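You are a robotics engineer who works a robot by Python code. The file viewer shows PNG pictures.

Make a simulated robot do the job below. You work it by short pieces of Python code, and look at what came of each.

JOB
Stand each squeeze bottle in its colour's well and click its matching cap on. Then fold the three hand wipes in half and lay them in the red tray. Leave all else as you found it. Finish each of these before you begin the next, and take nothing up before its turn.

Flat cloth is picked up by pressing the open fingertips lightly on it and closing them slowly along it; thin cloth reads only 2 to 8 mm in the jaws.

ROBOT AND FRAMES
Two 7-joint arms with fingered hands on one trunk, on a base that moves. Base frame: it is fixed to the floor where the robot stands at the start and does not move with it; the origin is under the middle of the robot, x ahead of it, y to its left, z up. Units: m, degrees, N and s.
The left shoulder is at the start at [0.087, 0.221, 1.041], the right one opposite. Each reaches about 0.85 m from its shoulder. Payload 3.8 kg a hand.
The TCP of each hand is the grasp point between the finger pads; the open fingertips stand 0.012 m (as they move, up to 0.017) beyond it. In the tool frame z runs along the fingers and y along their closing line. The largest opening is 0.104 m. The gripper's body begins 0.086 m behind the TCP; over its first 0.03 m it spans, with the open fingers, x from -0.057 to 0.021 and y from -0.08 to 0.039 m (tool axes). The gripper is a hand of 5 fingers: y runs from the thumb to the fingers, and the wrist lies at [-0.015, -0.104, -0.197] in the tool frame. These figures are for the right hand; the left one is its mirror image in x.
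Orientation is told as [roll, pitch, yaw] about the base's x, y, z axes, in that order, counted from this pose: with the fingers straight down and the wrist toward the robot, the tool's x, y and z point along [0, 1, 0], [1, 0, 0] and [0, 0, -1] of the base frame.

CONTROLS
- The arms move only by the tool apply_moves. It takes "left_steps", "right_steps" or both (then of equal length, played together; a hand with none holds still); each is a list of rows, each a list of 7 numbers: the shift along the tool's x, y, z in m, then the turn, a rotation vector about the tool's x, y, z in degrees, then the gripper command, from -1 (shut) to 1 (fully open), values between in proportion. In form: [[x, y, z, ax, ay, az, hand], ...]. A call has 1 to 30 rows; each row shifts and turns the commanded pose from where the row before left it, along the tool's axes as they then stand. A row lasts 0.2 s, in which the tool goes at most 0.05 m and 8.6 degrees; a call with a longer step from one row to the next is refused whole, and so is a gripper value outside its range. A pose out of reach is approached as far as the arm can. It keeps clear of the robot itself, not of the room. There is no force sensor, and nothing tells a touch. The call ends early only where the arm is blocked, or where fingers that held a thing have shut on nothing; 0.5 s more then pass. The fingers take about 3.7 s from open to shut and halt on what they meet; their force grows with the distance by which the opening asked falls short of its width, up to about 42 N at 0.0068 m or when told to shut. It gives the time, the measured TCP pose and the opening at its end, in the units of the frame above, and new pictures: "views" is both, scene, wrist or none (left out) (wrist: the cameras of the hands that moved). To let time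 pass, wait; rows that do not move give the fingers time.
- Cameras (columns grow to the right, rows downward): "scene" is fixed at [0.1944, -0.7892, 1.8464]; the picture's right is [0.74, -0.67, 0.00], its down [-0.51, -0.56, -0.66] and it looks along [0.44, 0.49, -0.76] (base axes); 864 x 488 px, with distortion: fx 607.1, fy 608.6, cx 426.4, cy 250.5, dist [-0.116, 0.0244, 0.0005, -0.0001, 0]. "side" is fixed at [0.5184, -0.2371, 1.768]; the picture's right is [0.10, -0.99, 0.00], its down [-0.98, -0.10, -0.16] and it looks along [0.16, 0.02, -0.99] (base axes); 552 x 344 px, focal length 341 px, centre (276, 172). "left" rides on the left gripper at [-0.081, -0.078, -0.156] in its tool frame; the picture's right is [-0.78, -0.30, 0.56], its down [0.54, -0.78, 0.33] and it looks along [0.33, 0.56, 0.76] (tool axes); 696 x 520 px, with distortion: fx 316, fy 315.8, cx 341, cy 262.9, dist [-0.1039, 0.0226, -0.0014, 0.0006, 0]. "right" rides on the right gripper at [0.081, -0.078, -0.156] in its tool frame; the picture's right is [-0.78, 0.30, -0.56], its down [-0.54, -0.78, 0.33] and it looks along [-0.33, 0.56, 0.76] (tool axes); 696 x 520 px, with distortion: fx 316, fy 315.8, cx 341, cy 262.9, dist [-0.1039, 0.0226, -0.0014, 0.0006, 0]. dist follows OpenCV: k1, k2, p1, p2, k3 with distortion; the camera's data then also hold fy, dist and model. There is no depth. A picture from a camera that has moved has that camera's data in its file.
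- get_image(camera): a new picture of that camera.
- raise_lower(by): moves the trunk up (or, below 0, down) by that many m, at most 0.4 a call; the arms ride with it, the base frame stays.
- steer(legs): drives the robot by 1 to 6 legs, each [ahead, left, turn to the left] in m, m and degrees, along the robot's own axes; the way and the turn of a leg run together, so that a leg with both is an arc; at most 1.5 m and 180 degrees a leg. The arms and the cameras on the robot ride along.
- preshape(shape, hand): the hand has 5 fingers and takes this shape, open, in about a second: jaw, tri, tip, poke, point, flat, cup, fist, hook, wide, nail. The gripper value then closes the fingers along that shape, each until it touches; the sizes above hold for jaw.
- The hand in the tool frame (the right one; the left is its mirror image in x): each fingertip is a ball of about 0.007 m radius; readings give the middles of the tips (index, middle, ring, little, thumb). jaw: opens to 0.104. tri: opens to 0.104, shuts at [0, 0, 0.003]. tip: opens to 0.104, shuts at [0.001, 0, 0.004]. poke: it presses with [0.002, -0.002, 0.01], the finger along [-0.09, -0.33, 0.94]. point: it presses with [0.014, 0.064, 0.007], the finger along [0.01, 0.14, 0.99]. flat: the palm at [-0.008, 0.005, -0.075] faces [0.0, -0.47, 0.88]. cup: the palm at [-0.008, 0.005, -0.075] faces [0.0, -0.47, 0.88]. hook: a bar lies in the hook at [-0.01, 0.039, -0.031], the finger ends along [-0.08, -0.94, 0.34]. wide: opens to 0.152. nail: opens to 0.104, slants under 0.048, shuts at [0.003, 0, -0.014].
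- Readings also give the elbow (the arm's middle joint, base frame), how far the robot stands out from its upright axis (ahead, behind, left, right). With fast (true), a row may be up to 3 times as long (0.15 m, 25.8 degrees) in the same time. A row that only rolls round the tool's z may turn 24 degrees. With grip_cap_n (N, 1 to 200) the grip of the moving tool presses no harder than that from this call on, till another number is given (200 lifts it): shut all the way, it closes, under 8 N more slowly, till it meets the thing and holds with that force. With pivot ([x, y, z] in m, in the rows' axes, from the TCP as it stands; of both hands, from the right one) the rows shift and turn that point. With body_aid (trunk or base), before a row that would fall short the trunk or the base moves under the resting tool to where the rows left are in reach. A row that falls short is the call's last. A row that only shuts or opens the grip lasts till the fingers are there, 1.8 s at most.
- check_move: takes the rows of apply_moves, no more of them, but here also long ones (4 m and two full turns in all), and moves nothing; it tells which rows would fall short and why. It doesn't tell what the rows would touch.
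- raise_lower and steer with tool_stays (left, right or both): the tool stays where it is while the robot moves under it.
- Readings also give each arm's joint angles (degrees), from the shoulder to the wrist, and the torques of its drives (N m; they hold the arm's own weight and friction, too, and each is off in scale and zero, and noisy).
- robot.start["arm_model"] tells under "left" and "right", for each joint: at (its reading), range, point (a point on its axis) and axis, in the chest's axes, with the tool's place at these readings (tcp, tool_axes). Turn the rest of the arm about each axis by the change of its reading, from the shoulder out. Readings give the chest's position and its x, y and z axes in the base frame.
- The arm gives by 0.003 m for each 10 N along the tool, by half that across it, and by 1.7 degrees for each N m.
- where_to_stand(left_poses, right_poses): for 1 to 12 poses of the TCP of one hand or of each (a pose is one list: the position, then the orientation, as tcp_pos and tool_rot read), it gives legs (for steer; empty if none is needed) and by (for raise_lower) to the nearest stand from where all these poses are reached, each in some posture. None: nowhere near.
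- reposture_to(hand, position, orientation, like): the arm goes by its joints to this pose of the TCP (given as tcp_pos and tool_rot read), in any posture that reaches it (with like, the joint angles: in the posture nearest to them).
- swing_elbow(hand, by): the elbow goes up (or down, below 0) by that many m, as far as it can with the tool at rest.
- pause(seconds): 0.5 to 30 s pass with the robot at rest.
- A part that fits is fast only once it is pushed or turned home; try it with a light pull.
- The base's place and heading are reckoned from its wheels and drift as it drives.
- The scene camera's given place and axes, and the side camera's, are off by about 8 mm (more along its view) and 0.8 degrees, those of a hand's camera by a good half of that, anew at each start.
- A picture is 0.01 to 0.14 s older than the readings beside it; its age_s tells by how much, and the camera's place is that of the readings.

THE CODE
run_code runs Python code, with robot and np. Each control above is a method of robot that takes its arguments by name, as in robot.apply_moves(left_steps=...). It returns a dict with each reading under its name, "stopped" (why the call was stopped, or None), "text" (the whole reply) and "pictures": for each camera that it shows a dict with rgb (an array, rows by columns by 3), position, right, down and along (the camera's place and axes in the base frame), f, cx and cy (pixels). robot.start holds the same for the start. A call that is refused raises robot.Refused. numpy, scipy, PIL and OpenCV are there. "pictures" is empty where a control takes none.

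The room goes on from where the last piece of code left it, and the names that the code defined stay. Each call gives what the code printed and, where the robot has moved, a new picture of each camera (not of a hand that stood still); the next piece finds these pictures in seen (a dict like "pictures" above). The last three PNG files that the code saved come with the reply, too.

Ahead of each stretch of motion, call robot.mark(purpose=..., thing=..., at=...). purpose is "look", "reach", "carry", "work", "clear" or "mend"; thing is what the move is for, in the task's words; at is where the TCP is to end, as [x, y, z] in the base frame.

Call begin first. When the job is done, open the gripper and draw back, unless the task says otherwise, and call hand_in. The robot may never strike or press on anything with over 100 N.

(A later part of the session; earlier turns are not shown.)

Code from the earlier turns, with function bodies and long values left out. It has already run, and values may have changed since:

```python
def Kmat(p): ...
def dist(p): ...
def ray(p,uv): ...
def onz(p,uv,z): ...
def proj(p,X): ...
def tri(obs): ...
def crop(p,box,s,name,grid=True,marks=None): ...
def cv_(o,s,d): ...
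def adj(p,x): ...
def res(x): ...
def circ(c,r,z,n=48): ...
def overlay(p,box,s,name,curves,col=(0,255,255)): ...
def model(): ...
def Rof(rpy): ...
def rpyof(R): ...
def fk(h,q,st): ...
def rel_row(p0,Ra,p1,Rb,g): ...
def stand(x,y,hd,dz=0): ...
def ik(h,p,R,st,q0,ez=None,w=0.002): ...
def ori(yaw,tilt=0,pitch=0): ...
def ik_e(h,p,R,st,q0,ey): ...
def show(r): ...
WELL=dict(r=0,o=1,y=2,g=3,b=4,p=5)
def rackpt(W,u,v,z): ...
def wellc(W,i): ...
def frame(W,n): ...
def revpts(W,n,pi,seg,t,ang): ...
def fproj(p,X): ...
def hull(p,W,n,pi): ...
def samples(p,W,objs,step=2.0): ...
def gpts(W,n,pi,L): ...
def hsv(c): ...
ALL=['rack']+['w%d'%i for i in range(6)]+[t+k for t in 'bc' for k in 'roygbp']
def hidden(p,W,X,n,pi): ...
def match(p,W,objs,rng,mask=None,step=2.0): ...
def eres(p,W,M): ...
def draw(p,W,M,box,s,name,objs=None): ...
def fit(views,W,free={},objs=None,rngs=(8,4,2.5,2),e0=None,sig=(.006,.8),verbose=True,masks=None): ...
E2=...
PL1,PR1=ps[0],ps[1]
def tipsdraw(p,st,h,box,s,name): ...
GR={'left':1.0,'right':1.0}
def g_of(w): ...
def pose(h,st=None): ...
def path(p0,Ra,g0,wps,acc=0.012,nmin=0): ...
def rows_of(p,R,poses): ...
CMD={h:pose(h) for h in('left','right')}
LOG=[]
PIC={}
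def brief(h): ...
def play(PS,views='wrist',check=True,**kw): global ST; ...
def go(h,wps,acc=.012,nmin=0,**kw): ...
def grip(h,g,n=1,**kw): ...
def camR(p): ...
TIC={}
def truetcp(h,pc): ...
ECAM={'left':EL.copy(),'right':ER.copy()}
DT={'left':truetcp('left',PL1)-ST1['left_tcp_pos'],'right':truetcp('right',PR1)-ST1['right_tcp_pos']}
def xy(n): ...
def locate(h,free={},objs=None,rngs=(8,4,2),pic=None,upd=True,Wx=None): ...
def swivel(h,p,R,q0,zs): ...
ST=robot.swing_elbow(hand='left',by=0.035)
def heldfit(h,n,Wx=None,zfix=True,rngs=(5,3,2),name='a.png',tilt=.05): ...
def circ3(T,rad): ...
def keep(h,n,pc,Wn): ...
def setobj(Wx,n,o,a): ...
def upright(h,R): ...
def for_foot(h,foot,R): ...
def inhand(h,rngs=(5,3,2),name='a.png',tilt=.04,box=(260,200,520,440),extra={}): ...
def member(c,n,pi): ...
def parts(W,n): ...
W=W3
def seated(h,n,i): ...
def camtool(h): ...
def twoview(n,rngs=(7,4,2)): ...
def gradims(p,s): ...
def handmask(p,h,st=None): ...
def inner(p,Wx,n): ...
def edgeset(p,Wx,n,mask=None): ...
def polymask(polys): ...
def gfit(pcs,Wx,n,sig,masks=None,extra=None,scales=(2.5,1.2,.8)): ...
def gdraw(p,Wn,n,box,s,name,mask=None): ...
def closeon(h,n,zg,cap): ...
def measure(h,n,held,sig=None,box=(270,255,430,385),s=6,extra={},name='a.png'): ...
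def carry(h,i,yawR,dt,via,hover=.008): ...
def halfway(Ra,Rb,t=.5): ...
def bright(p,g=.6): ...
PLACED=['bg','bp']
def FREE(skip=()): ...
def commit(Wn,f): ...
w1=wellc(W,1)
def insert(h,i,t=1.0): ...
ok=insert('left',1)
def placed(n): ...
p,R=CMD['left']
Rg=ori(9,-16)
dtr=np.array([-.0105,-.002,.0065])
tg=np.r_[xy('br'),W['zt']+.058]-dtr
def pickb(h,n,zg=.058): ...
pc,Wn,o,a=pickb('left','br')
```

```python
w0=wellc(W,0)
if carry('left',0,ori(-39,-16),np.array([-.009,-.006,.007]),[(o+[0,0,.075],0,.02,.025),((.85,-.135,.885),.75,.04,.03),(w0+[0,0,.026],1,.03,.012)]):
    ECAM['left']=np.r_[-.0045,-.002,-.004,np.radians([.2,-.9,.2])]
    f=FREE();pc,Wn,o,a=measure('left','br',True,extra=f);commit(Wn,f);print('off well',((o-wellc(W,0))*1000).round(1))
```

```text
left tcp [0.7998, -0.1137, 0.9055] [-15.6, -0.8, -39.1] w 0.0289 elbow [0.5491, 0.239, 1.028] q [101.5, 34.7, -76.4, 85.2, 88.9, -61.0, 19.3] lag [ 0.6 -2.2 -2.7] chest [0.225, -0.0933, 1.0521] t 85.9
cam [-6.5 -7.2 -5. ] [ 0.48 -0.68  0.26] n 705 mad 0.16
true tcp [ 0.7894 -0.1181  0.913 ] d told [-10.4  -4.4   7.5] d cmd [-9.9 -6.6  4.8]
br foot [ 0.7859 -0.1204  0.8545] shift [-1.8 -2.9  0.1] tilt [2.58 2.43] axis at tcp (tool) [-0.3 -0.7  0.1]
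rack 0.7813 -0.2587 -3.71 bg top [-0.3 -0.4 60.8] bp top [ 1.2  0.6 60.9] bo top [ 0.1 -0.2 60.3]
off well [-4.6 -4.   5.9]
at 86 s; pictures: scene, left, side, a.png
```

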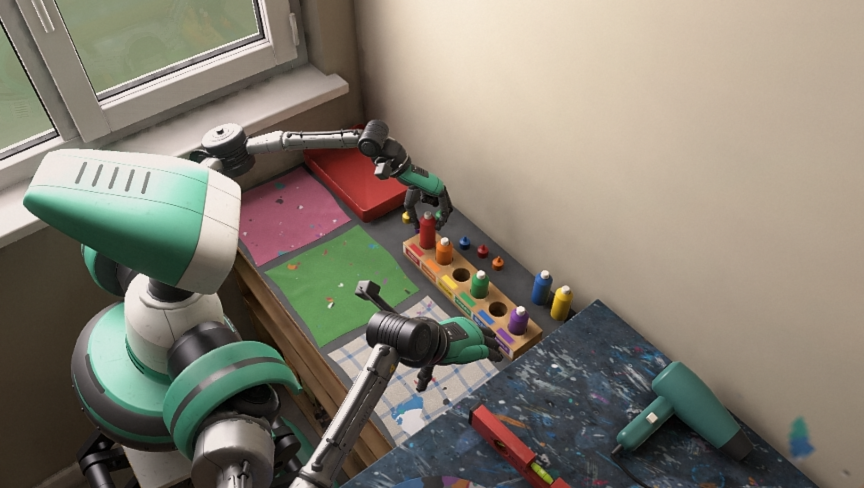

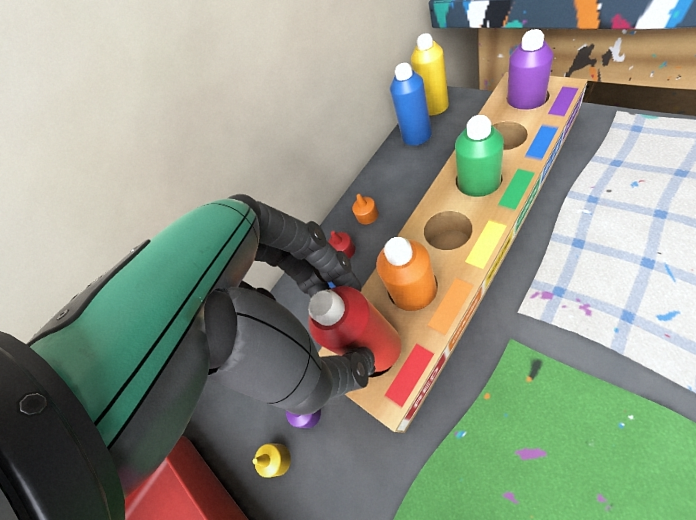

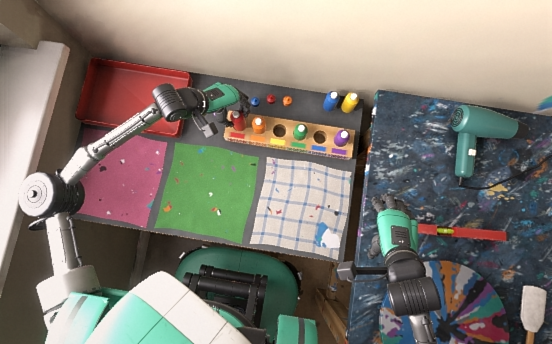

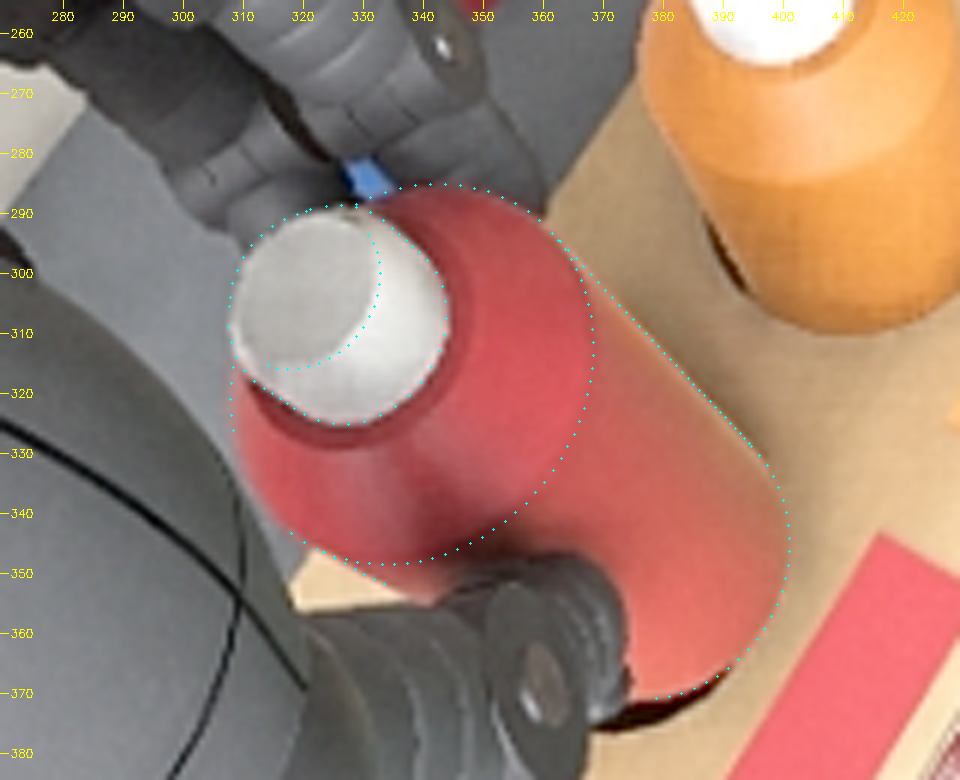

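```python
ok=insert('left',0)
pc,Wn,o,a=measure('left','br',True,sig=dict(x=.001,y=.001,z=.003,a=.01,b=.01),extra=FREE());print(ok,'off well',((o-wellc(W,0))*1000).round(1))
```

```text
[19.28, -0.53, 8.81, 1.68, 0.07, 0.89, -0.01]
left tcp [0.8023, -0.1122, 0.8855] [-11.9, -1.3, -39.1] w 0.0292 elbow [0.5481, 0.241, 1.0229] q [100.6, 35.0, -78.0, 87.0, 84.2, -59.4, 20.3] lag [ 1.1 -2.2 -2.9] chest [0.2249, -0.0933, 1.0521] t 87.8
extra lag [ 0.5  0.  -0.2] [18.92, -0.77, 8.9, 1.02, -0.09, 0.85, -0.12]
left tcp [0.8024, -0.1117, 0.8716] [-11.9, -1.4, -39.0] w 0.0292 elbow [0.5471, 0.242, 1.017] q [99.1, 35.2, -78.4, 87.3, 83.1, -58.1, 20.3] lag [ 1.2 -1.7 -2.3] chest [0.2247, -0.0933, 1.0522] t 89.0
extra lag [0.6 0.5 0.4] [17.8, -1.49, 8.8, 1.09, 0.11, 0.63, -0.15]
cam [-6.5 -6.5 -4.1] [ 0.46 -0.77  0.23] n 738 mad 0.18
true tcp [ 0.7917 -0.116   0.8801] d told [-10.7  -4.3   8.5] d cmd [-9.5 -6.   6.2]
br foot [ 0.7904 -0.115   0.8212] shift [-0.8  0.7 -0.3] tilt [-0.19 -0.11] axis at tcp (tool) [-0.3 -1.7  0. ]
True off well [ -0.1   1.4 -27.4]
at 89 s; pictures: scene, left, side, a.png
```

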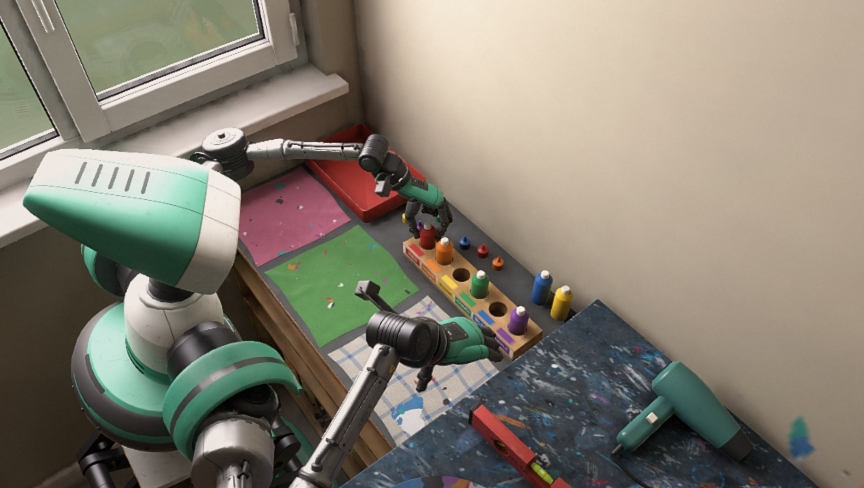

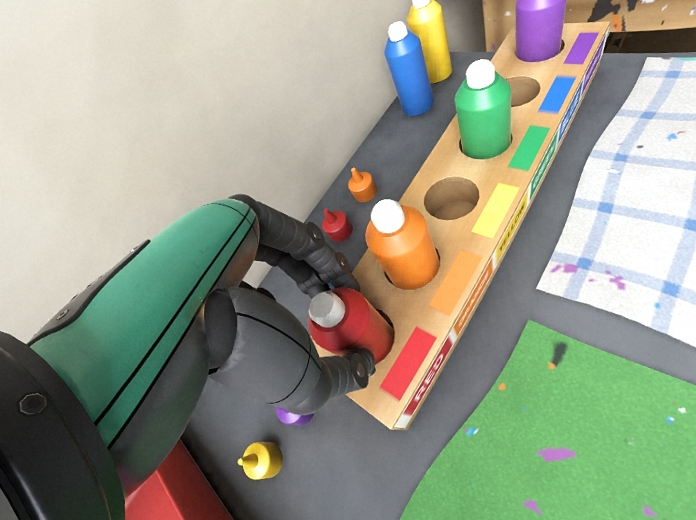

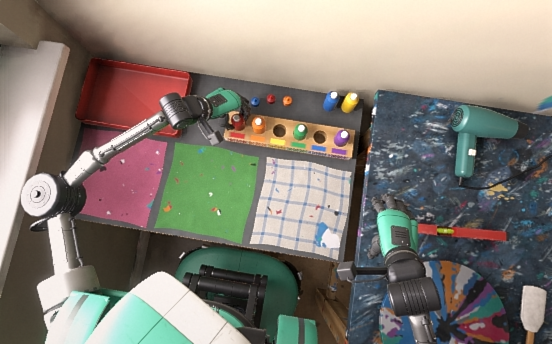

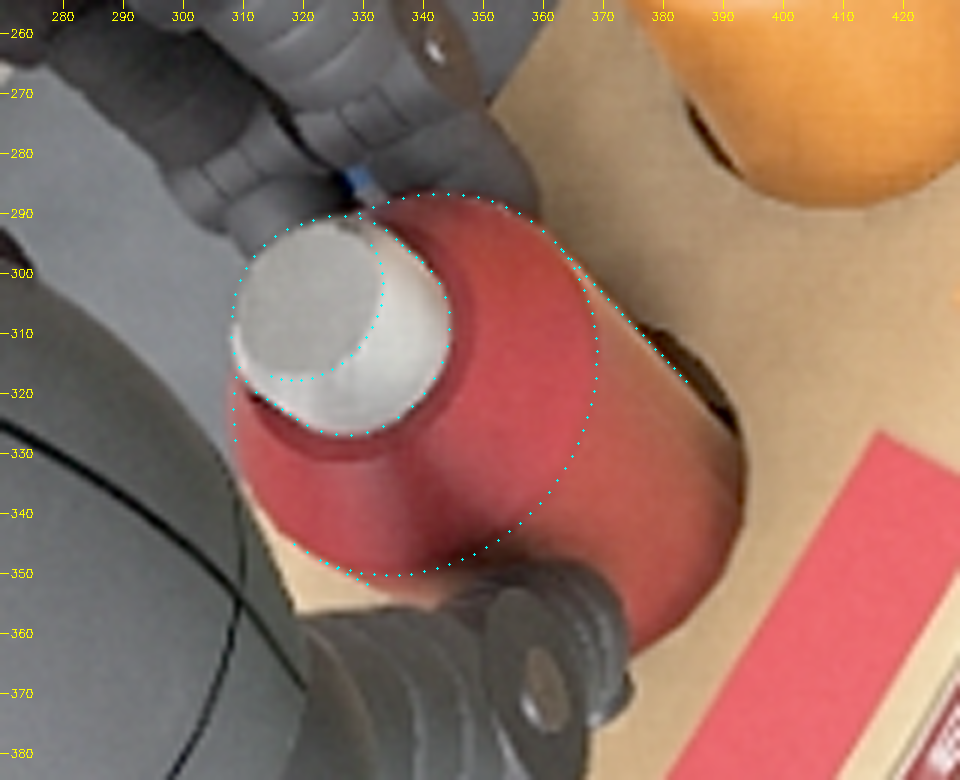

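```python
Lr=[L for L in LOG if abs(L['st']['clock']-79.6)<.2][0];pcr=Lr['pc']
print('shelf back',onz(pcr,[(290,288),(350,278),(400,269.5),(480,257),(553,249)],W['zt']))
print('shelf right',onz(pcr,[(560,259),(596,322)],W['zt']))
L2=[L for L in LOG if abs(L['st']['clock']-18.8)<.2][0]['pc']
print('hi corner',tri([(pcr,(616,151)),(PR1,(363,132))]))
ct=camtool('left')
for nm,uv,x in(('IP',(364,381),-.009),('outer1',(300,421),0),('outer2',(335,410),0),('outer3',(357,405),0),('inner',(335,366),0),('ringDIP',(265,288),.017)):
    d=ray(ct,uv);print(nm,(ct['position']+d*(x-ct['position'][0])/d[0]).round(4))
crop(pcr,(400,130,696,380),4,'a.png')
```

```text
shelf back [[ 0.9448 -0.2284  0.8089]
 [ 0.9354 -0.2918  0.8089]
 [ 0.9285 -0.3393  0.8089]
 [ 0.9171 -0.408   0.8089]
 [ 0.9044 -0.4643  0.8089]]
shelf right [[ 0.8942 -0.465   0.8089]
 [ 0.8392 -0.4647  0.8089]]
hi corner (array([ 0.9083, -0.4841,  0.9024]), [array([-0.3,  0.4]), array([ 0.1, -0.1])])
IP [-0.009  -0.0395 -0.0183]
outer1 [ 0.     -0.0518 -0.0556]
outer2 [ 0.     -0.0486 -0.0331]
outer3 [ 0.     -0.0469 -0.015 ]
inner [ 0.     -0.0289 -0.0231]
ringDIP [ 0.017   0.0196 -0.0393]
at 89 s; pictures: a.png
```

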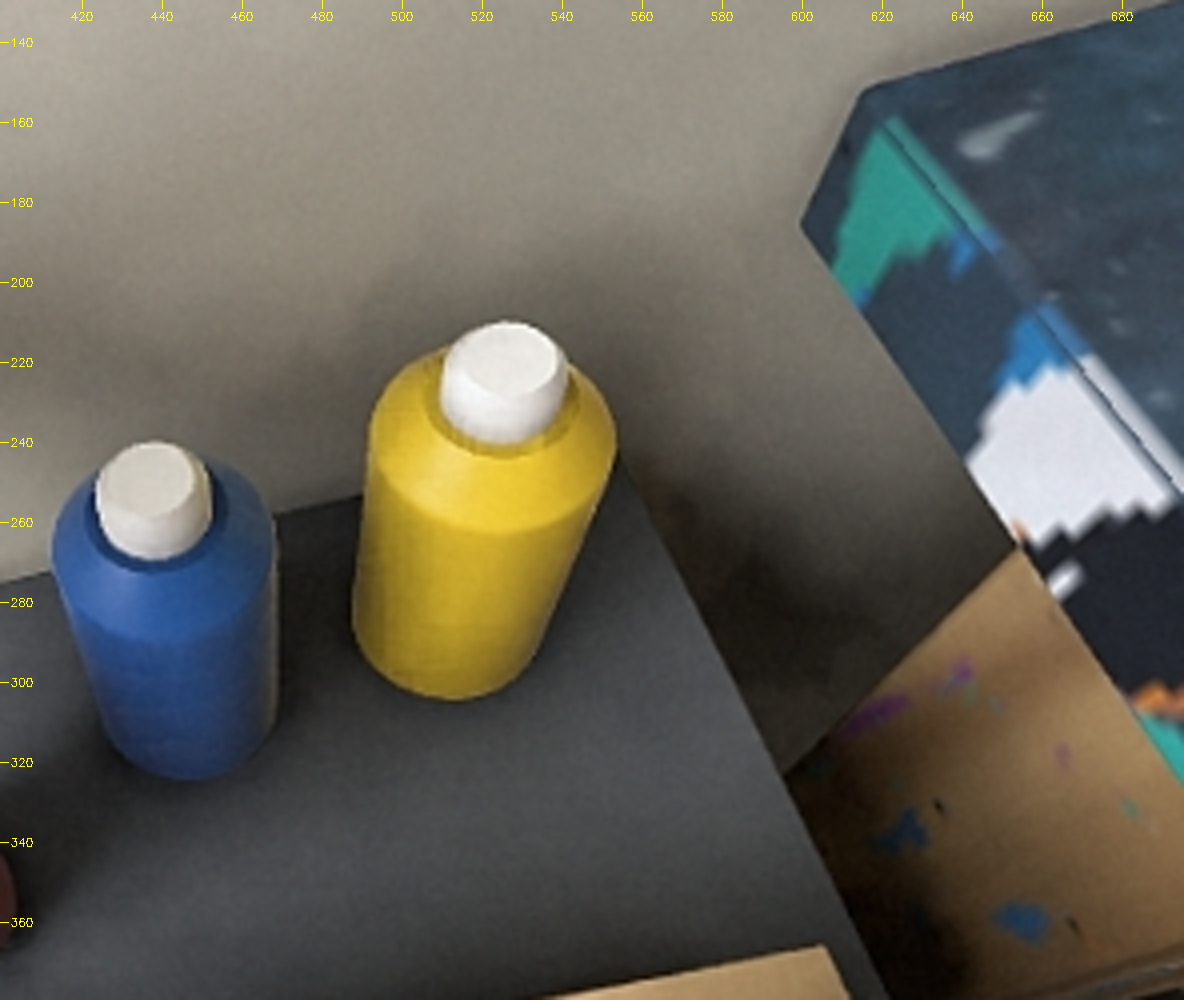

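```python
print('shelf back',onz(pcr,[(400,275),(412.5,272.3),(469.5,258),(490,253)],W['zt']))
def wallx(y): return 0.9445+0.068*y
def handspheres(h,w):
    yt=w/2+.007;S_=[]
    def chain(pts,rs,n=4):
        for i in range(len(pts)-1):
            for t in np.linspace(0,1,n): S_.append(np.r_[np.array(pts[i])*(1-t)+np.array(pts[i+1])*t,rs[i]*(1-t)+rs[i+1]*t])
    dip=np.interp(yt,[.016,.0295,.058],[.024,.036,.0527]);pip=np.interp(yt,[.016,.0295,.058],[.035,.043,.047])
    chain([(.0085,yt,.004),(.0085,dip,-.009),(.0095,pip,-.033),(.011,.026,-.068)],[.007,.008,.0088,.011])
    chain([(-.0085,yt,.004),(-.0085,dip+.004,-.009),(-.0085,pip+.008,-.033),(-.008,.028,-.07)],[.007,.008,.0088,.011])
    chain([(-.025,-.006,-.056),(-.025,.003,-.043),(-.025,.023,-.038),(-.025,.026,-.072)],[.007,.008,.0085,.011])
    chain([(-.037,-.008,-.062),(-.039,.0,-.05),(-.042,.016,-.045),(-.043,.018,-.076)],[.007,.0075,.008,.012])
    chain([(0,-yt,.003),(0,-yt-.008,-.015),(0,-yt*.5-.023,-.04),(0,-.032,-.085)],[.0078,.0095,.013,.017])
    for x in(.007,-.015,-.04): chain([(x,.022,-.075),(x*.6-.006,-.035,-.11)],[.017,.02])
    chain([(-.015,-.055,-.13),(-.015,-.104,-.197)],[.036,.045])
    chain([(.01,-.085,-.165),(.078,-.076,-.153)],[.008,.008]);S_.append([.078,-.076,-.153,.023])
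    A=np.array(S_)
    if h=='left': A[:,0]*=-1
    return A
def clear(h,p,R,w,skip=(),Wx=None,detail=False):
    Wx=Wx or W;A=handspheres(h,w);X=A[:,:3]@R.T+p;r=A[:,3];D={}
    D['wall']=((wallx(X[:,1])-X[:,0])*.998-r).min()
    ye=-.4841-(X[:,0]-.9083)*.066;dy=np.maximum(X[:,1]-ye,0);dz=np.maximum(np.maximum(X[:,2]-.903,.868-X[:,2]),0);D['hi']=(np.hypot(dy,dz)-r).min()
    D['table']=(X[:,2]-Wx['zt']-r).min()+.003
    c,s=np.cos(Wx['ra']),np.sin(Wx['ra']);dx=X[:,0]-Wx['rx'];dy=X[:,1]-Wx['ry'];u=c*dx+s*dy;v=-s*dx+c*dy
    D['rack']=(np.sqrt(np.maximum(np.maximum(u-Wx['rb'],Wx['rf']-u),0)**2+np.maximum(abs(v)-Wx['rl'],0)**2+np.maximum(X[:,2]-Wx['zr'],0)**2)-r).min()
    D['tray']=(np.sqrt(np.maximum(.038-X[:,1]-.066*(X[:,0]-.92),0)**2+np.maximum(.735-X[:,0],0)**2+np.maximum(X[:,2]-.857,0)**2)-r).min()
    for n in ALL[7:]:
        if n in skip: continue
        o,_,_,a=frame(Wx,n);d=X-o;hh=d@a;rr=np.sqrt(np.maximum((d*d).sum(1)-hh*hh,0))
        pr=np.vstack([np.array(q) for q in parts(Wx,n)]+[[[0,parts(Wx,n)[1][-1][1]]]]);t=np.linspace(0,len(pr)-1,90)
        P=np.c_[np.interp(t,range(len(pr)),pr[:,0]),np.interp(t,range(len(pr)),pr[:,1])]
        dd=np.hypot(rr[:,None]-P[:,0],hh[:,None]-P[:,1]).min(1);ins=(hh<pr[-1,1])&(rr<np.interp(hh,pr[:-1,1],pr[:-1,0]))
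        D[n]=(np.where(ins,-dd,dd)-r).min()
    k=sorted(D,key=D.get)
    return [(n,round(float(D[n])*1000,1)) for n in k[:4]] if detail else D[k[0]]
placed('br')
for n,gone in(('bb',()),('by',()),('by',('bb',)),('bb',('by',))):
    out=[]
    for yaw in list(range(-95,-30,5))+list(range(40,95,5)):
        for tilt in range(-40,45,5):
            for zg in(.062,.066):
                p=np.r_[xy(n),W['zt']+zg];R=ori(yaw,tilt)
                out.append((min(clear('right',p+[0,0,dz],R,.044,(n,)+gone) for dz in(0,.02)),yaw,tilt,zg))
    out.sort(reverse=True);print(n,'gone',gone)
    for sel in([o_ for o_ in out if o_[1]<0][:2]+[o_ for o_ in out if o_[1]<0 and abs(o_[2])<=25][:1]+[o_ for o_ in out if o_[1]>0][:2]):
        print('  ',round(sel[0]*1000,1),sel[1:],clear('right',np.r_[xy(n),W['zt']+sel[3]],ori(sel[1],sel[2]),.044,(n,)+gone,detail=True))
```

```text
shelf back [[ 0.923  -0.338   0.8089]
 [ 0.922  -0.3493  0.8089]
 [ 0.9191 -0.3996  0.8089]
 [ 0.918  -0.417   0.8089]]
bb gone ()
   -1.5 (-45, 30, 0.066) [('wall', -1.5), ('by', -0.9), ('bp', 30.8), ('hi', 31.6)]
   -2.3 (-45, 25, 0.066) [('wall', -2.3), ('by', -0.2), ('hi', 36.9), ('bp', 39.3)]
   -2.3 (-45, 25, 0.066) [('wall', -2.3), ('by', -0.2), ('hi', 36.9), ('bp', 39.3)]
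   5.7 (60, -30, 0.066) [('by', 5.7), ('wall', 7.0), ('bp', 48.3), ('table', 54.3)]
   5.6 (60, -30, 0.062) [('by', 5.6), ('wall', 7.0), ('bp', 46.4), ('table', 50.3)]
by gone ()
   -0.1 (-65, 15, 0.066) [('wall', -0.1), ('hi', 0.2), ('bb', 2.0), ('bp', 55.7)]
   -0.1 (-65, 15, 0.062) [('wall', -0.1), ('hi', 0.0), ('bb', 1.3), ('table', 51.9)]
   -0.1 (-65, 15, 0.066) [('wall', -0.1), ('hi', 0.2), ('bb', 2.0), ('bp', 55.7)]
   -4.2 (50, -25, 0.066) [('wall', -4.2), ('bb', -1.9), ('hi', 25.8), ('table', 54.8)]
   -4.2 (50, -25, 0.062) [('wall', -4.2), ('bb', -3.8), ('hi', 25.8), ('table', 50.8)]
by gone ('bb',)
   2.4 (-95, 40, 0.066) [('hi', 2.4), ('bp', 7.9), ('wall', 14.7), ('rack', 30.1)]
   2.4 (-95, 40, 0.062) [('hi', 2.4), ('bp', 5.2), ('wall', 14.7), ('rack', 26.6)]
   0.5 (-90, 25, 0.066) [('hi', 0.5), ('wall', 6.4), ('bp', 32.6), ('rack', 46.5)]
   11.8 (85, -35, 0.066) [('hi', 11.8), ('wall', 13.3), ('bp', 45.9), ('table', 53.8)]
   11.6 (85, -40, 0.066) [('hi', 11.6), ('wall', 13.6), ('bp', 38.7), ('table', 53.5)]
bb gone ('by',)
   18.0 (-95, 30, 0.066) [('bp', 18.0), ('wall', 19.4), ('rack', 38.8), ('bg', 40.9)]
   16.9 (-90, 30, 0.066) [('wall', 16.9), ('bp', 17.4), ('rack', 39.3), ('bg', 40.9)]
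   14.4 (-85, 25, 0.066) [('wall', 14.4), ('bp', 24.7), ('rack', 45.4), ('bg', 50.0)]
   21.1 (90, -40, 0.066) [('wall', 21.1), ('hi', 25.0), ('bp', 39.7), ('table', 53.5)]
   21.1 (90, -40, 0.062) [('wall', 21.1), ('hi', 21.8), ('bp', 37.0), ('table', 49.5)]
at 89 s; pictures: none, as the robot has not moved
```

```python
Wt=dict(W)
for n,i,tilt in(('bb',4,-30),('by',2,-30)):
    wc=wellc(W,i);print(n,[(yaw,round(min(clear('right',wc+[0,0,.034+dz],ori(yaw,tilt),.047,(n,),Wt) for dz in(0,.02))*1000,1)) for yaw in range(-40,61,10)])
    setobj(Wt,n,np.r_[wc[:2],.8205],np.array([0,0,1.]))
print([(yaw,clear('right',np.r_[xy('by'),W['zt']+.062],ori(yaw,-30),.046,('by','bb'),detail=True)[:2]) for yaw in(70,75,80,85)])
q=np.array(ST['right_joint angles'])
for nm,p,R in(('pre',[.87,-.37,.93],ori(60,-30)),('blue',[.89,-.372,.865],ori(60,-30)),('w4',[.785,-.348,.875],ori(10,-30)),('yellow',[.892,-.425,.865],ori(80,-30)),('w2',[.79,-.235,.875],ori(20,-30))):
    q,e,pts=ik('right',np.array(p),R,ST,q,ez=1.08);print(nm,q.round(0),round(e,1),pts[3].round(3),np.linalg.norm(pts[5]-pts[1]).round(3),robot.check_move(right_steps=[rel_row(*CMD['right'],p,R,0)])['text'].split('\n')[0][:150])
sc=robot.get_image(camera='scene')['pictures']['scene'];PIC['right']=robot.get_image(camera='right')['pictures']['right']
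f=FREE();ps,Wn,E,Ms=fit([sc,PIC['right']],W,f,e0=[E2[4],np.r_[-.004,.002,.0007,np.radians([.2,-.16,.25])]],rngs=(4,2));SCE=E[0];ECAM['right']=E[1]
R=Rof(ST['right_tool_rot']);tt=truetcp('right',ps[1]);print(tt-ST['right_tcp_pos']);rd=(tt-ps[1]['position']);rd/=np.linalg.norm(rd)
def balls(p,T):
    cs=[]
    for t in T:
        d=t-p['position'];d/=np.linalg.norm(d);e1=np.cross(d,[0,0,1]);e1/=np.linalg.norm(e1);e2=np.cross(d,e1)
        a=np.linspace(0,2*np.pi,40)[:,None];cs.append(t+.007*(np.cos(a)*e1+np.sin(a)*e2))
    return cs
overlay(bright(ps[0]),(405,325,515,405),10,'a.png',balls(ps[0],np.array(ST['right_fingertips'])@R.T+tt))
```

```text
bb [(-40, np.float64(7.5)), (-30, np.float64(13.8)), (-20, np.float64(19.3)), (-10, np.float64(19.3)), (0, np.float64(19.3)), (10, np.float64(15.0)), (20, np.float64(9.5)), (30, np.float64(3.2)), (40, np.float64(-1.8)), (50, np.float64(-7.9)), (60, np.float64(-9.6))]
by [(-40, np.float64(8.1)), (-30, np.float64(14.4)), (-20, np.float64(19.3)), (-10, np.float64(19.3)), (0, np.float64(19.3)), (10, np.float64(15.2)), (20, np.float64(9.9)), (30, np.float64(3.3)), (40, np.float64(-1.4)), (50, np.float64(-7.8)), (60, np.float64(-9.1))]
[(70, [('wall', 4.5), ('hi', 17.5)]), (75, [('wall', 5.5), ('hi', 15.1)]), (80, [('wall', 6.7), ('hi', 12.9)]), (85, [('wall', 8.1), ('hi', 10.9)])]
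pre [-62. 130.  84.  83.  96. -48. -42.] 0.0 [ 0.441 -0.545  1.081] 0.505 every row is in reach
blue [-62. 134.  71.  78. 102. -36. -46.] 0.0 [ 0.456 -0.532  1.08 ] 0.521 every row is in reach
w4 [-62. 133.  78. 107.  51. -78.  42.] 0.0 [ 0.456 -0.533  1.08 ] 0.418 every row is in reach
yellow [-61. 136.  66.  59. 142. -50. -99.] 0.0 [ 0.462 -0.526  1.079] 0.57 every row is in reach
w2 [-66. 147.  83. 103.  50. -79.  42.] 1.3 [ 0.5   -0.478  1.074] 0.432 every row is in reach
cam [-6.3 -1.3 -0.8] [ 0.49 -0.3   0.42] n 436 mad 0.15
cam [-4.6  0.8  0.8] [ 0.27 -0.2   0.36] n 566 mad 0.18
[-0.0031  0.0044 -0.0002]
at 89 s; pictures: scene, side, a.png
```

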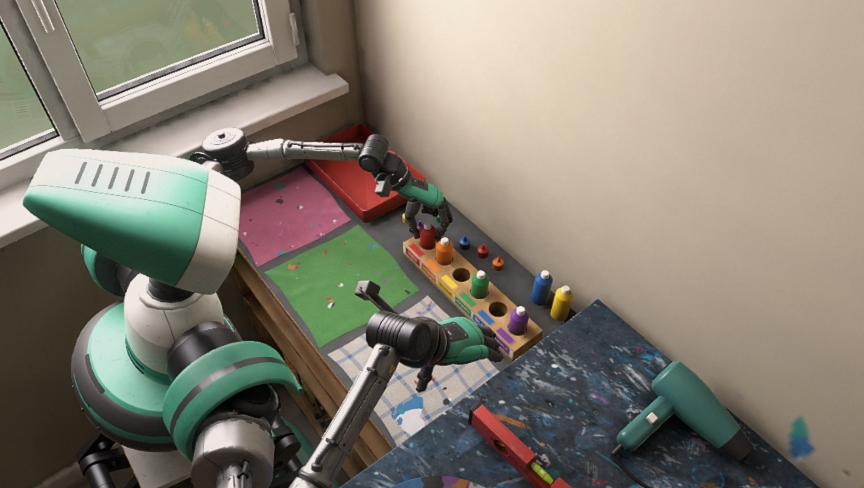

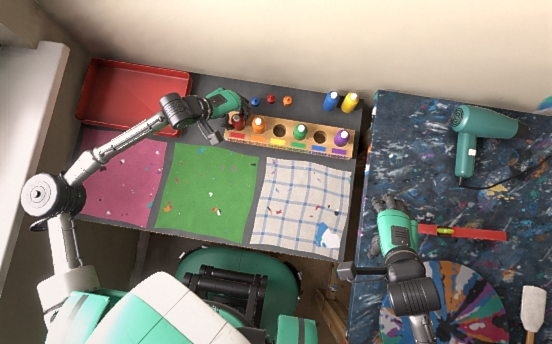

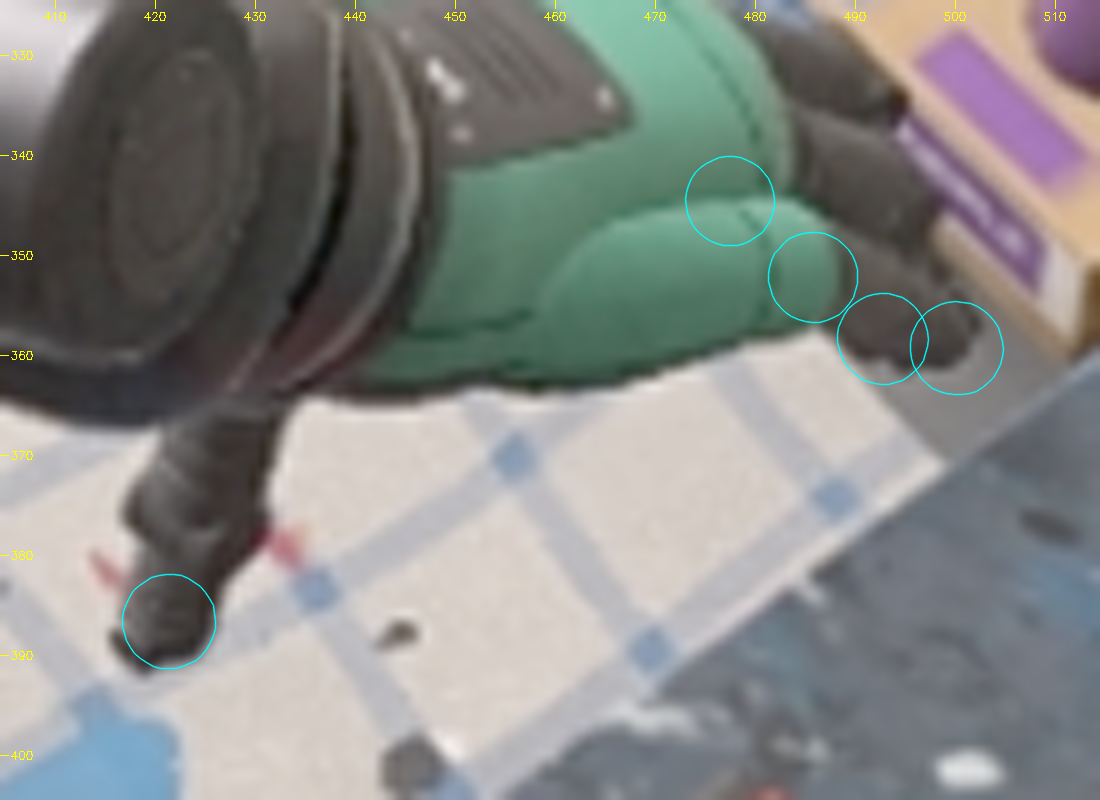

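```python
TIC['right']=TIC['right']*(1-.003/np.linalg.norm(TIC['right']))
DT['right']=truetcp('right',ps[1])-CMD['right'][0];print(DT['right'])
robot.mark(purpose='clear',thing='red squeeze bottle',at=[float(v) for v in CMD['left'][0]+[0,0,.08]])
grip('left',g_of(.047),views=None)
Rg=ori(60,-30);tg=np.r_[xy('bb'),W['zt']+.064]-DT['right']
robot.mark(purpose='reach',thing='blue squeeze bottle',at=[float(v) for v in tg])
ST=robot.preshape(shape='tri',hand='right');print(ST['right_fingertips'])
p,R=CMD['left']
pl_=path(p,R,GR['left'],[(p+[0,0,.075],None,None,.02)])
pr_=path(*CMD['right'],GR['right'],[(np.r_[tg[0]-.05,tg[1]-.005,1.0],Rg,g_of(.046),.03,.04),(tg+[-.010,0,.045],Rg,g_of(.044),.014)],nmin=14)
if play({'left':pl_,'right':pr_}):
    ECAM['right']=np.r_[-.004,.002,.0007,np.radians([.2,.1,.3])]
    f=FREE();f.update(bbx=.001,bby=.001);pc,Wn,M=locate('right',free=f);commit(Wn,f)
    draw(pc,Wn,M,(0,100,500,520),2,'a.png')
```

```text
[-0.0043  0.0053  0.0018]
left tcp [0.8022, -0.1118, 0.8714] [-11.9, -1.3, -39.0] w 0.0474 elbow [0.5471, 0.242, 1.017] q [99.1, 35.2, -78.4, 87.3, 83.1, -58.1, 20.3] lag [ 1.  -1.8 -2.5] chest [0.2248, -0.0933, 1.0522] t 90.7
[[0.0087, 0.0583, 0.0036], [-0.0091, 0.0584, 0.0041], [-0.0252, -0.0072, -0.053], [-0.0375, -0.009, -0.0561], [0.0008, -0.0579, 0.0017]]
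left tcp [0.8024, -0.1122, 0.9465] [-11.9, -1.4, -39.1] w 0.0474 elbow [0.5519, 0.2341, 1.0489] q [106.1, 33.5, -75.5, 84.7, 88.0, -65.3, 20.0] lag [ 1.2 -2.2 -2.4] chest [0.2251, -0.0933, 1.0519] t 96.8
right tcp [0.8792, -0.3741, 0.9134] [-30.0, -0.1, 60.0] w 0.0448 elbow [0.445, -0.5203, 1.1429] q [-42.9, 137.6, 48.8, 78.4, 125.2, -31.7, -54.7] lag [ 0.6 -0.8 -2.6] chest [0.2251, -0.0933, 1.0519] t 96.8
cam [-10.3  -0.    2.8] [ 1.02 -0.09 -0.45] n 701 mad 0.21
true tcp [ 0.865  -0.373   0.9158] d told [-14.2   1.1   2.4] d cmd [-13.6   0.3  -0.2]
rack 0.7808 -0.2582 -3.65 bg top [-0.7 -0.1 60.8] bp top [ 0.6  0.6 61.1] bo top [ 0.6 -0.6 60.3] br top [ 0.6 -0.4 60.6]
at 97 s; pictures: scene, right, left, side, a.png
```

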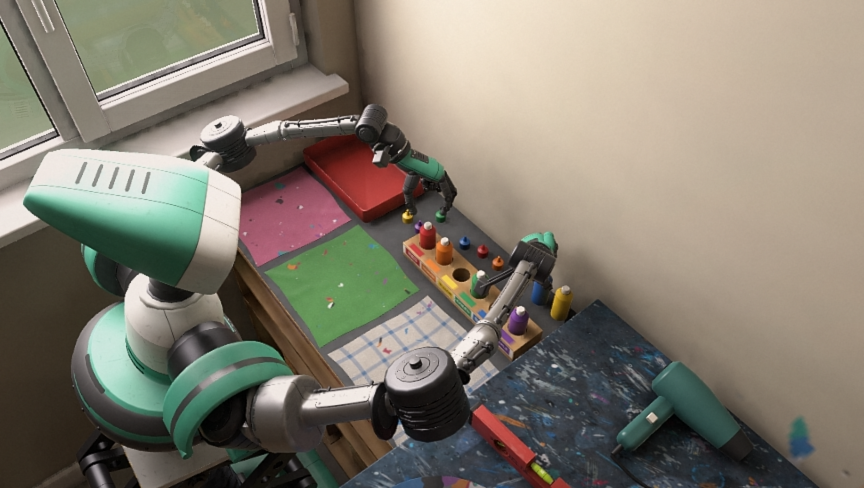

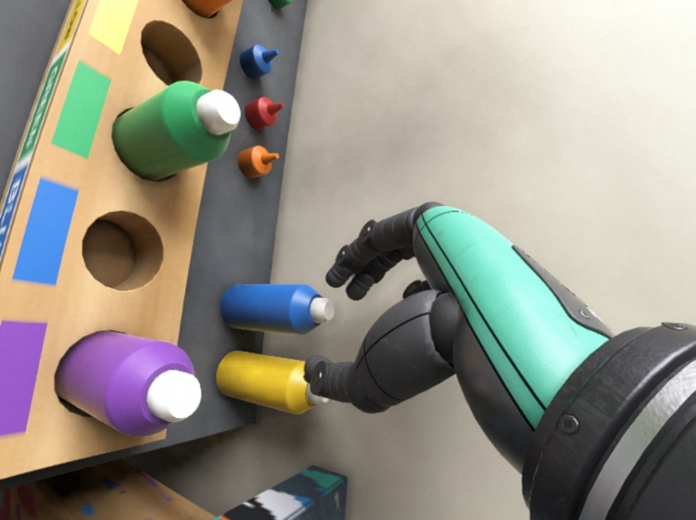

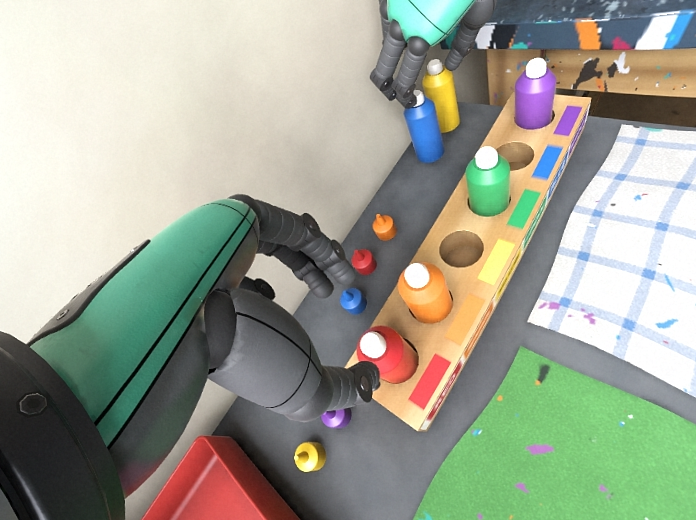

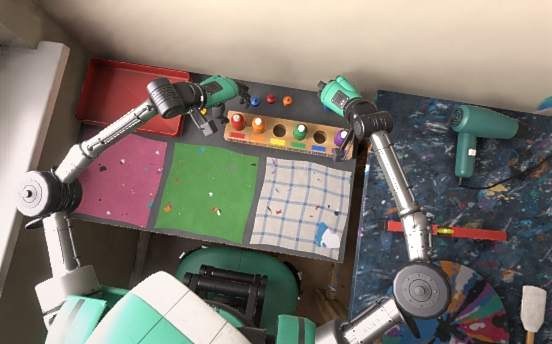

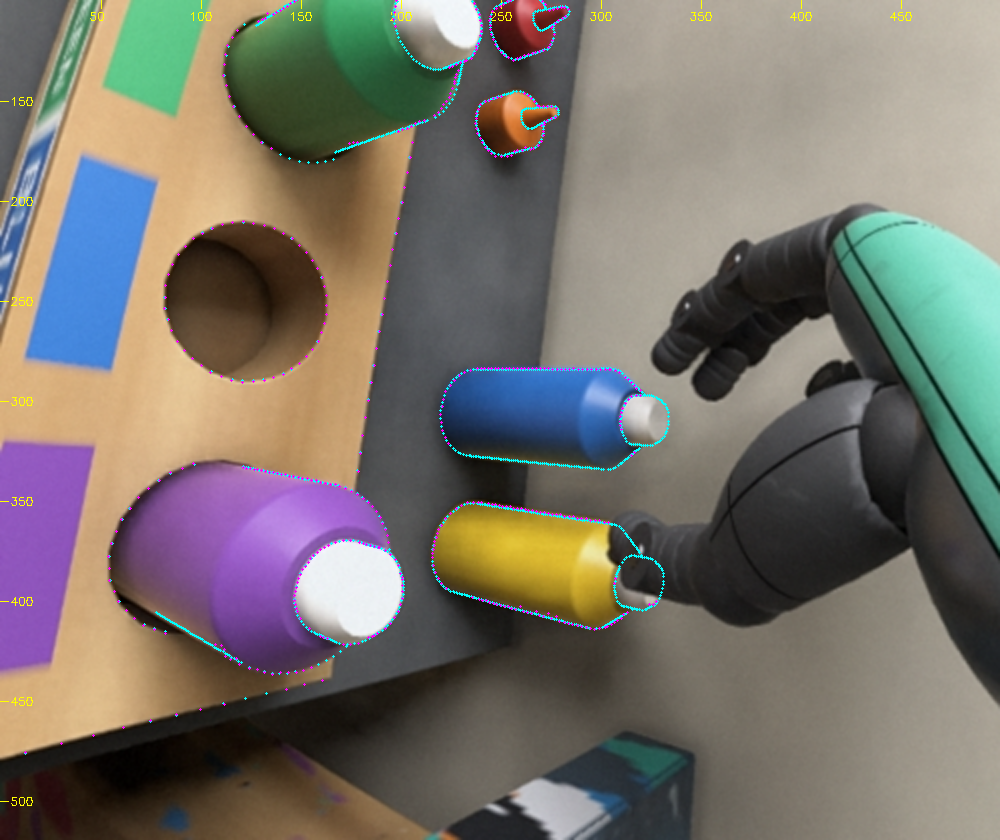

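```python
f=FREE();pl3,Wn,M=locate('left',free=f);prc=pc
R=Rof(ST['right_tool_rot']);tt=truetcp('right',prc);T=np.array(ST['right_fingertips'])@R.T+tt
print(ST['right_fingertips'],proj(pl3,T[[0,1,4]]).round(1),proj(prc,T[[0,1,4]]).round(1))
overlay(bright(pl3),(355,20,495,130),8,'a.png',balls(pl3,T))
overlay(bright(prc),(290,230,410,400),6,'b.png',balls(prc,T))
```

```text
cam [-5.7 -6.8 -5.5] [ 0.47 -0.67  0.31] n 802 mad 0.16
true tcp [ 0.792  -0.1164  0.9532] d told [-10.4  -4.2   6.7] d cmd [-9.2 -6.4  4.3]
[[0.0081, 0.028, 0.0044], [-0.009, 0.0309, 0.0041], [-0.0246, -0.0074, -0.0555], [-0.0363, -0.0079, -0.0621], [-0.0002, -0.0302, 0.0024]] [[411.4  99. ]
 [399.1  88.2]
 [453.4  59.5]] [[335.8 277.2]
 [357.9 286.6]
 [319.1 369.8]]
at 97 s; pictures: a.png, b.png
```

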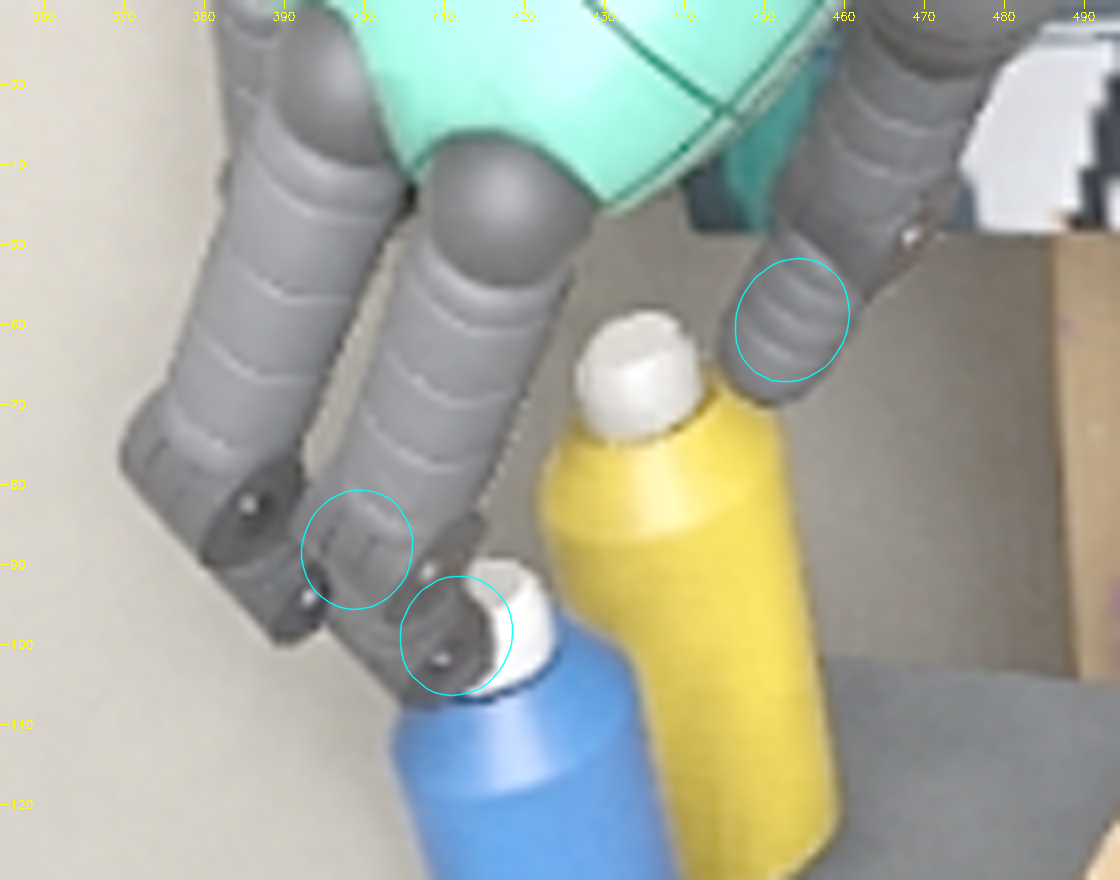

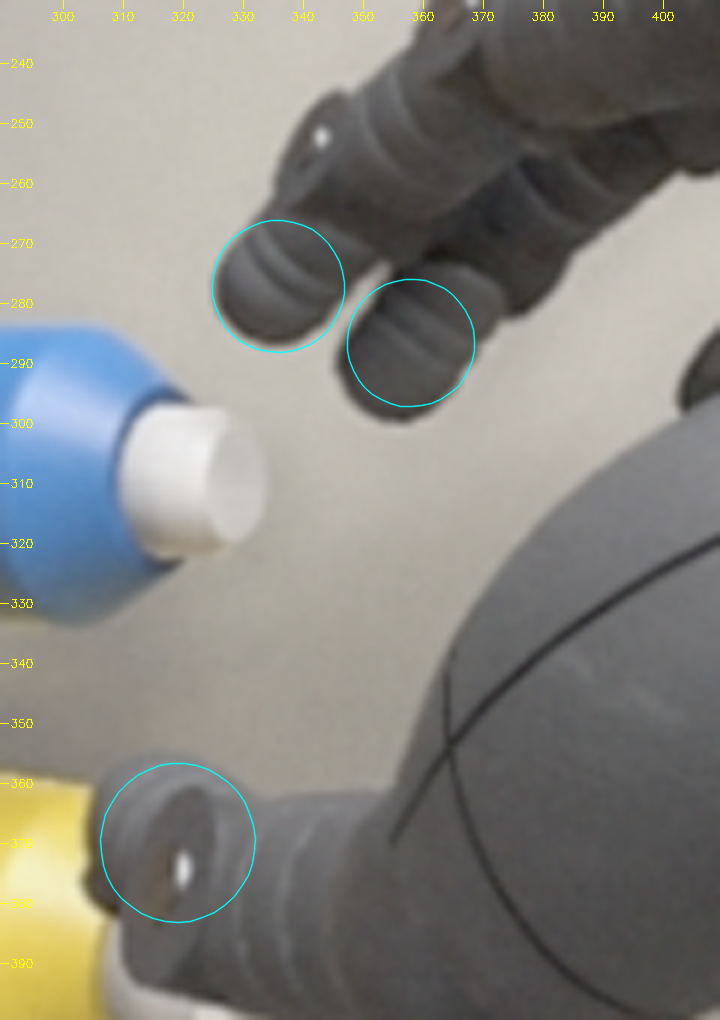

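```python
X,e=tri([(pl3,(451.6,62.3)),(prc,(318.6,369.8))]);print(X,e,((X-T[4])*1000).round(1))
rd=(tt-prc['position']);rd/=np.linalg.norm(rd);k=float(np.clip((X-T[4])@rd,-.005,.005));print(rd,k)
TIC['right']=TIC['right']*(1+k*.9/np.linalg.norm(TIC['right']))
DT['right']=truetcp('right',prc)-CMD['right'][0];print(DT['right'],TIC['right'])
print(clear('right',np.r_[xy('bb'),W['zt']+.063],CMD['right'][1],.045,('bb',),detail=True))
tg=np.r_[xy('bb'),W['zt']+.063]-DT['right']
if go('right',[(tg+[-.001,0,.024],None,None,.008,.006),(tg+[-.0005,0,0],None,None,.006)]):
    f=FREE();f.update(bbx=.002,bby=.002,byx=.002,byy=.002);b0=xy('bb'),xy('by');pc,Wn,M=locate('right',free=f);commit(Wn,f)
    print('bottle - tcp',((np.r_[xy('bb'),W['zt']+.063]-truetcp('right',pc))*1000).round(1),'moved',(xy('bb')-b0[0])*1000,(xy('by')-b0[1])*1000)
    pl3=adj(robot.get_image(camera='left')['pictures']['left'],ECAM['left'])
    T=np.array(ST['right_fingertips'])@Rof(ST['right_tool_rot']).T+truetcp('right',pc)
    overlay(bright(pl3),(355,40,495,170),7,'a.png',balls(pl3,T))
    overlay(bright(pc),(270,230,410,410),5,'b.png',balls(pc,T))
```

```text
[ 0.8539 -0.4004  0.911 ] [array([-0.2, -0.5]), array([-0.9, -0.4])] [ 2.9 -0.6 -2.8]
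[ 0.8664 -0.0319 -0.4983] 0.003894538482329375
[-0.0106  0.0002 -0.002 ] [-0.0024  0.0343  0.1879]
[('by', 6.0), ('wall', 6.5), ('bp', 47.5), ('table', 51.3)]
right tcp [0.8951, -0.3685, 0.8716] [-30.0, -0.1, 60.0] w 0.0448 elbow [0.464, -0.511, 1.122] q [-49.7, 140.2, 50.4, 74.3, 125.5, -28.2, -56.8] lag [ 0.5 -1.2 -2.3] chest [0.2251, -0.0933, 1.0519] t 98.8
cam [-9.5  0.3  3.4] [ 1.    0.06 -0.43] n 743 mad 0.21
true tcp [ 0.8842 -0.3675  0.8723] d told [-10.9   1.    0.7] d cmd [-10.5  -0.2  -1.5]
rack 0.7814 -0.2578 -3.57 bg top [-0.9 -0.5 61.1] bp top [ 0.7  0.7 61. ] bo top [ 0.2 -1.  60.3] br top [ 0.3 -0.9 60.6]
bottle - tcp [ 1.1  0.9 -0.4] moved [0.6693 0.5002] [1.0804 1.2516]
at 99 s; pictures: scene, right, side, a.png, b.png
```

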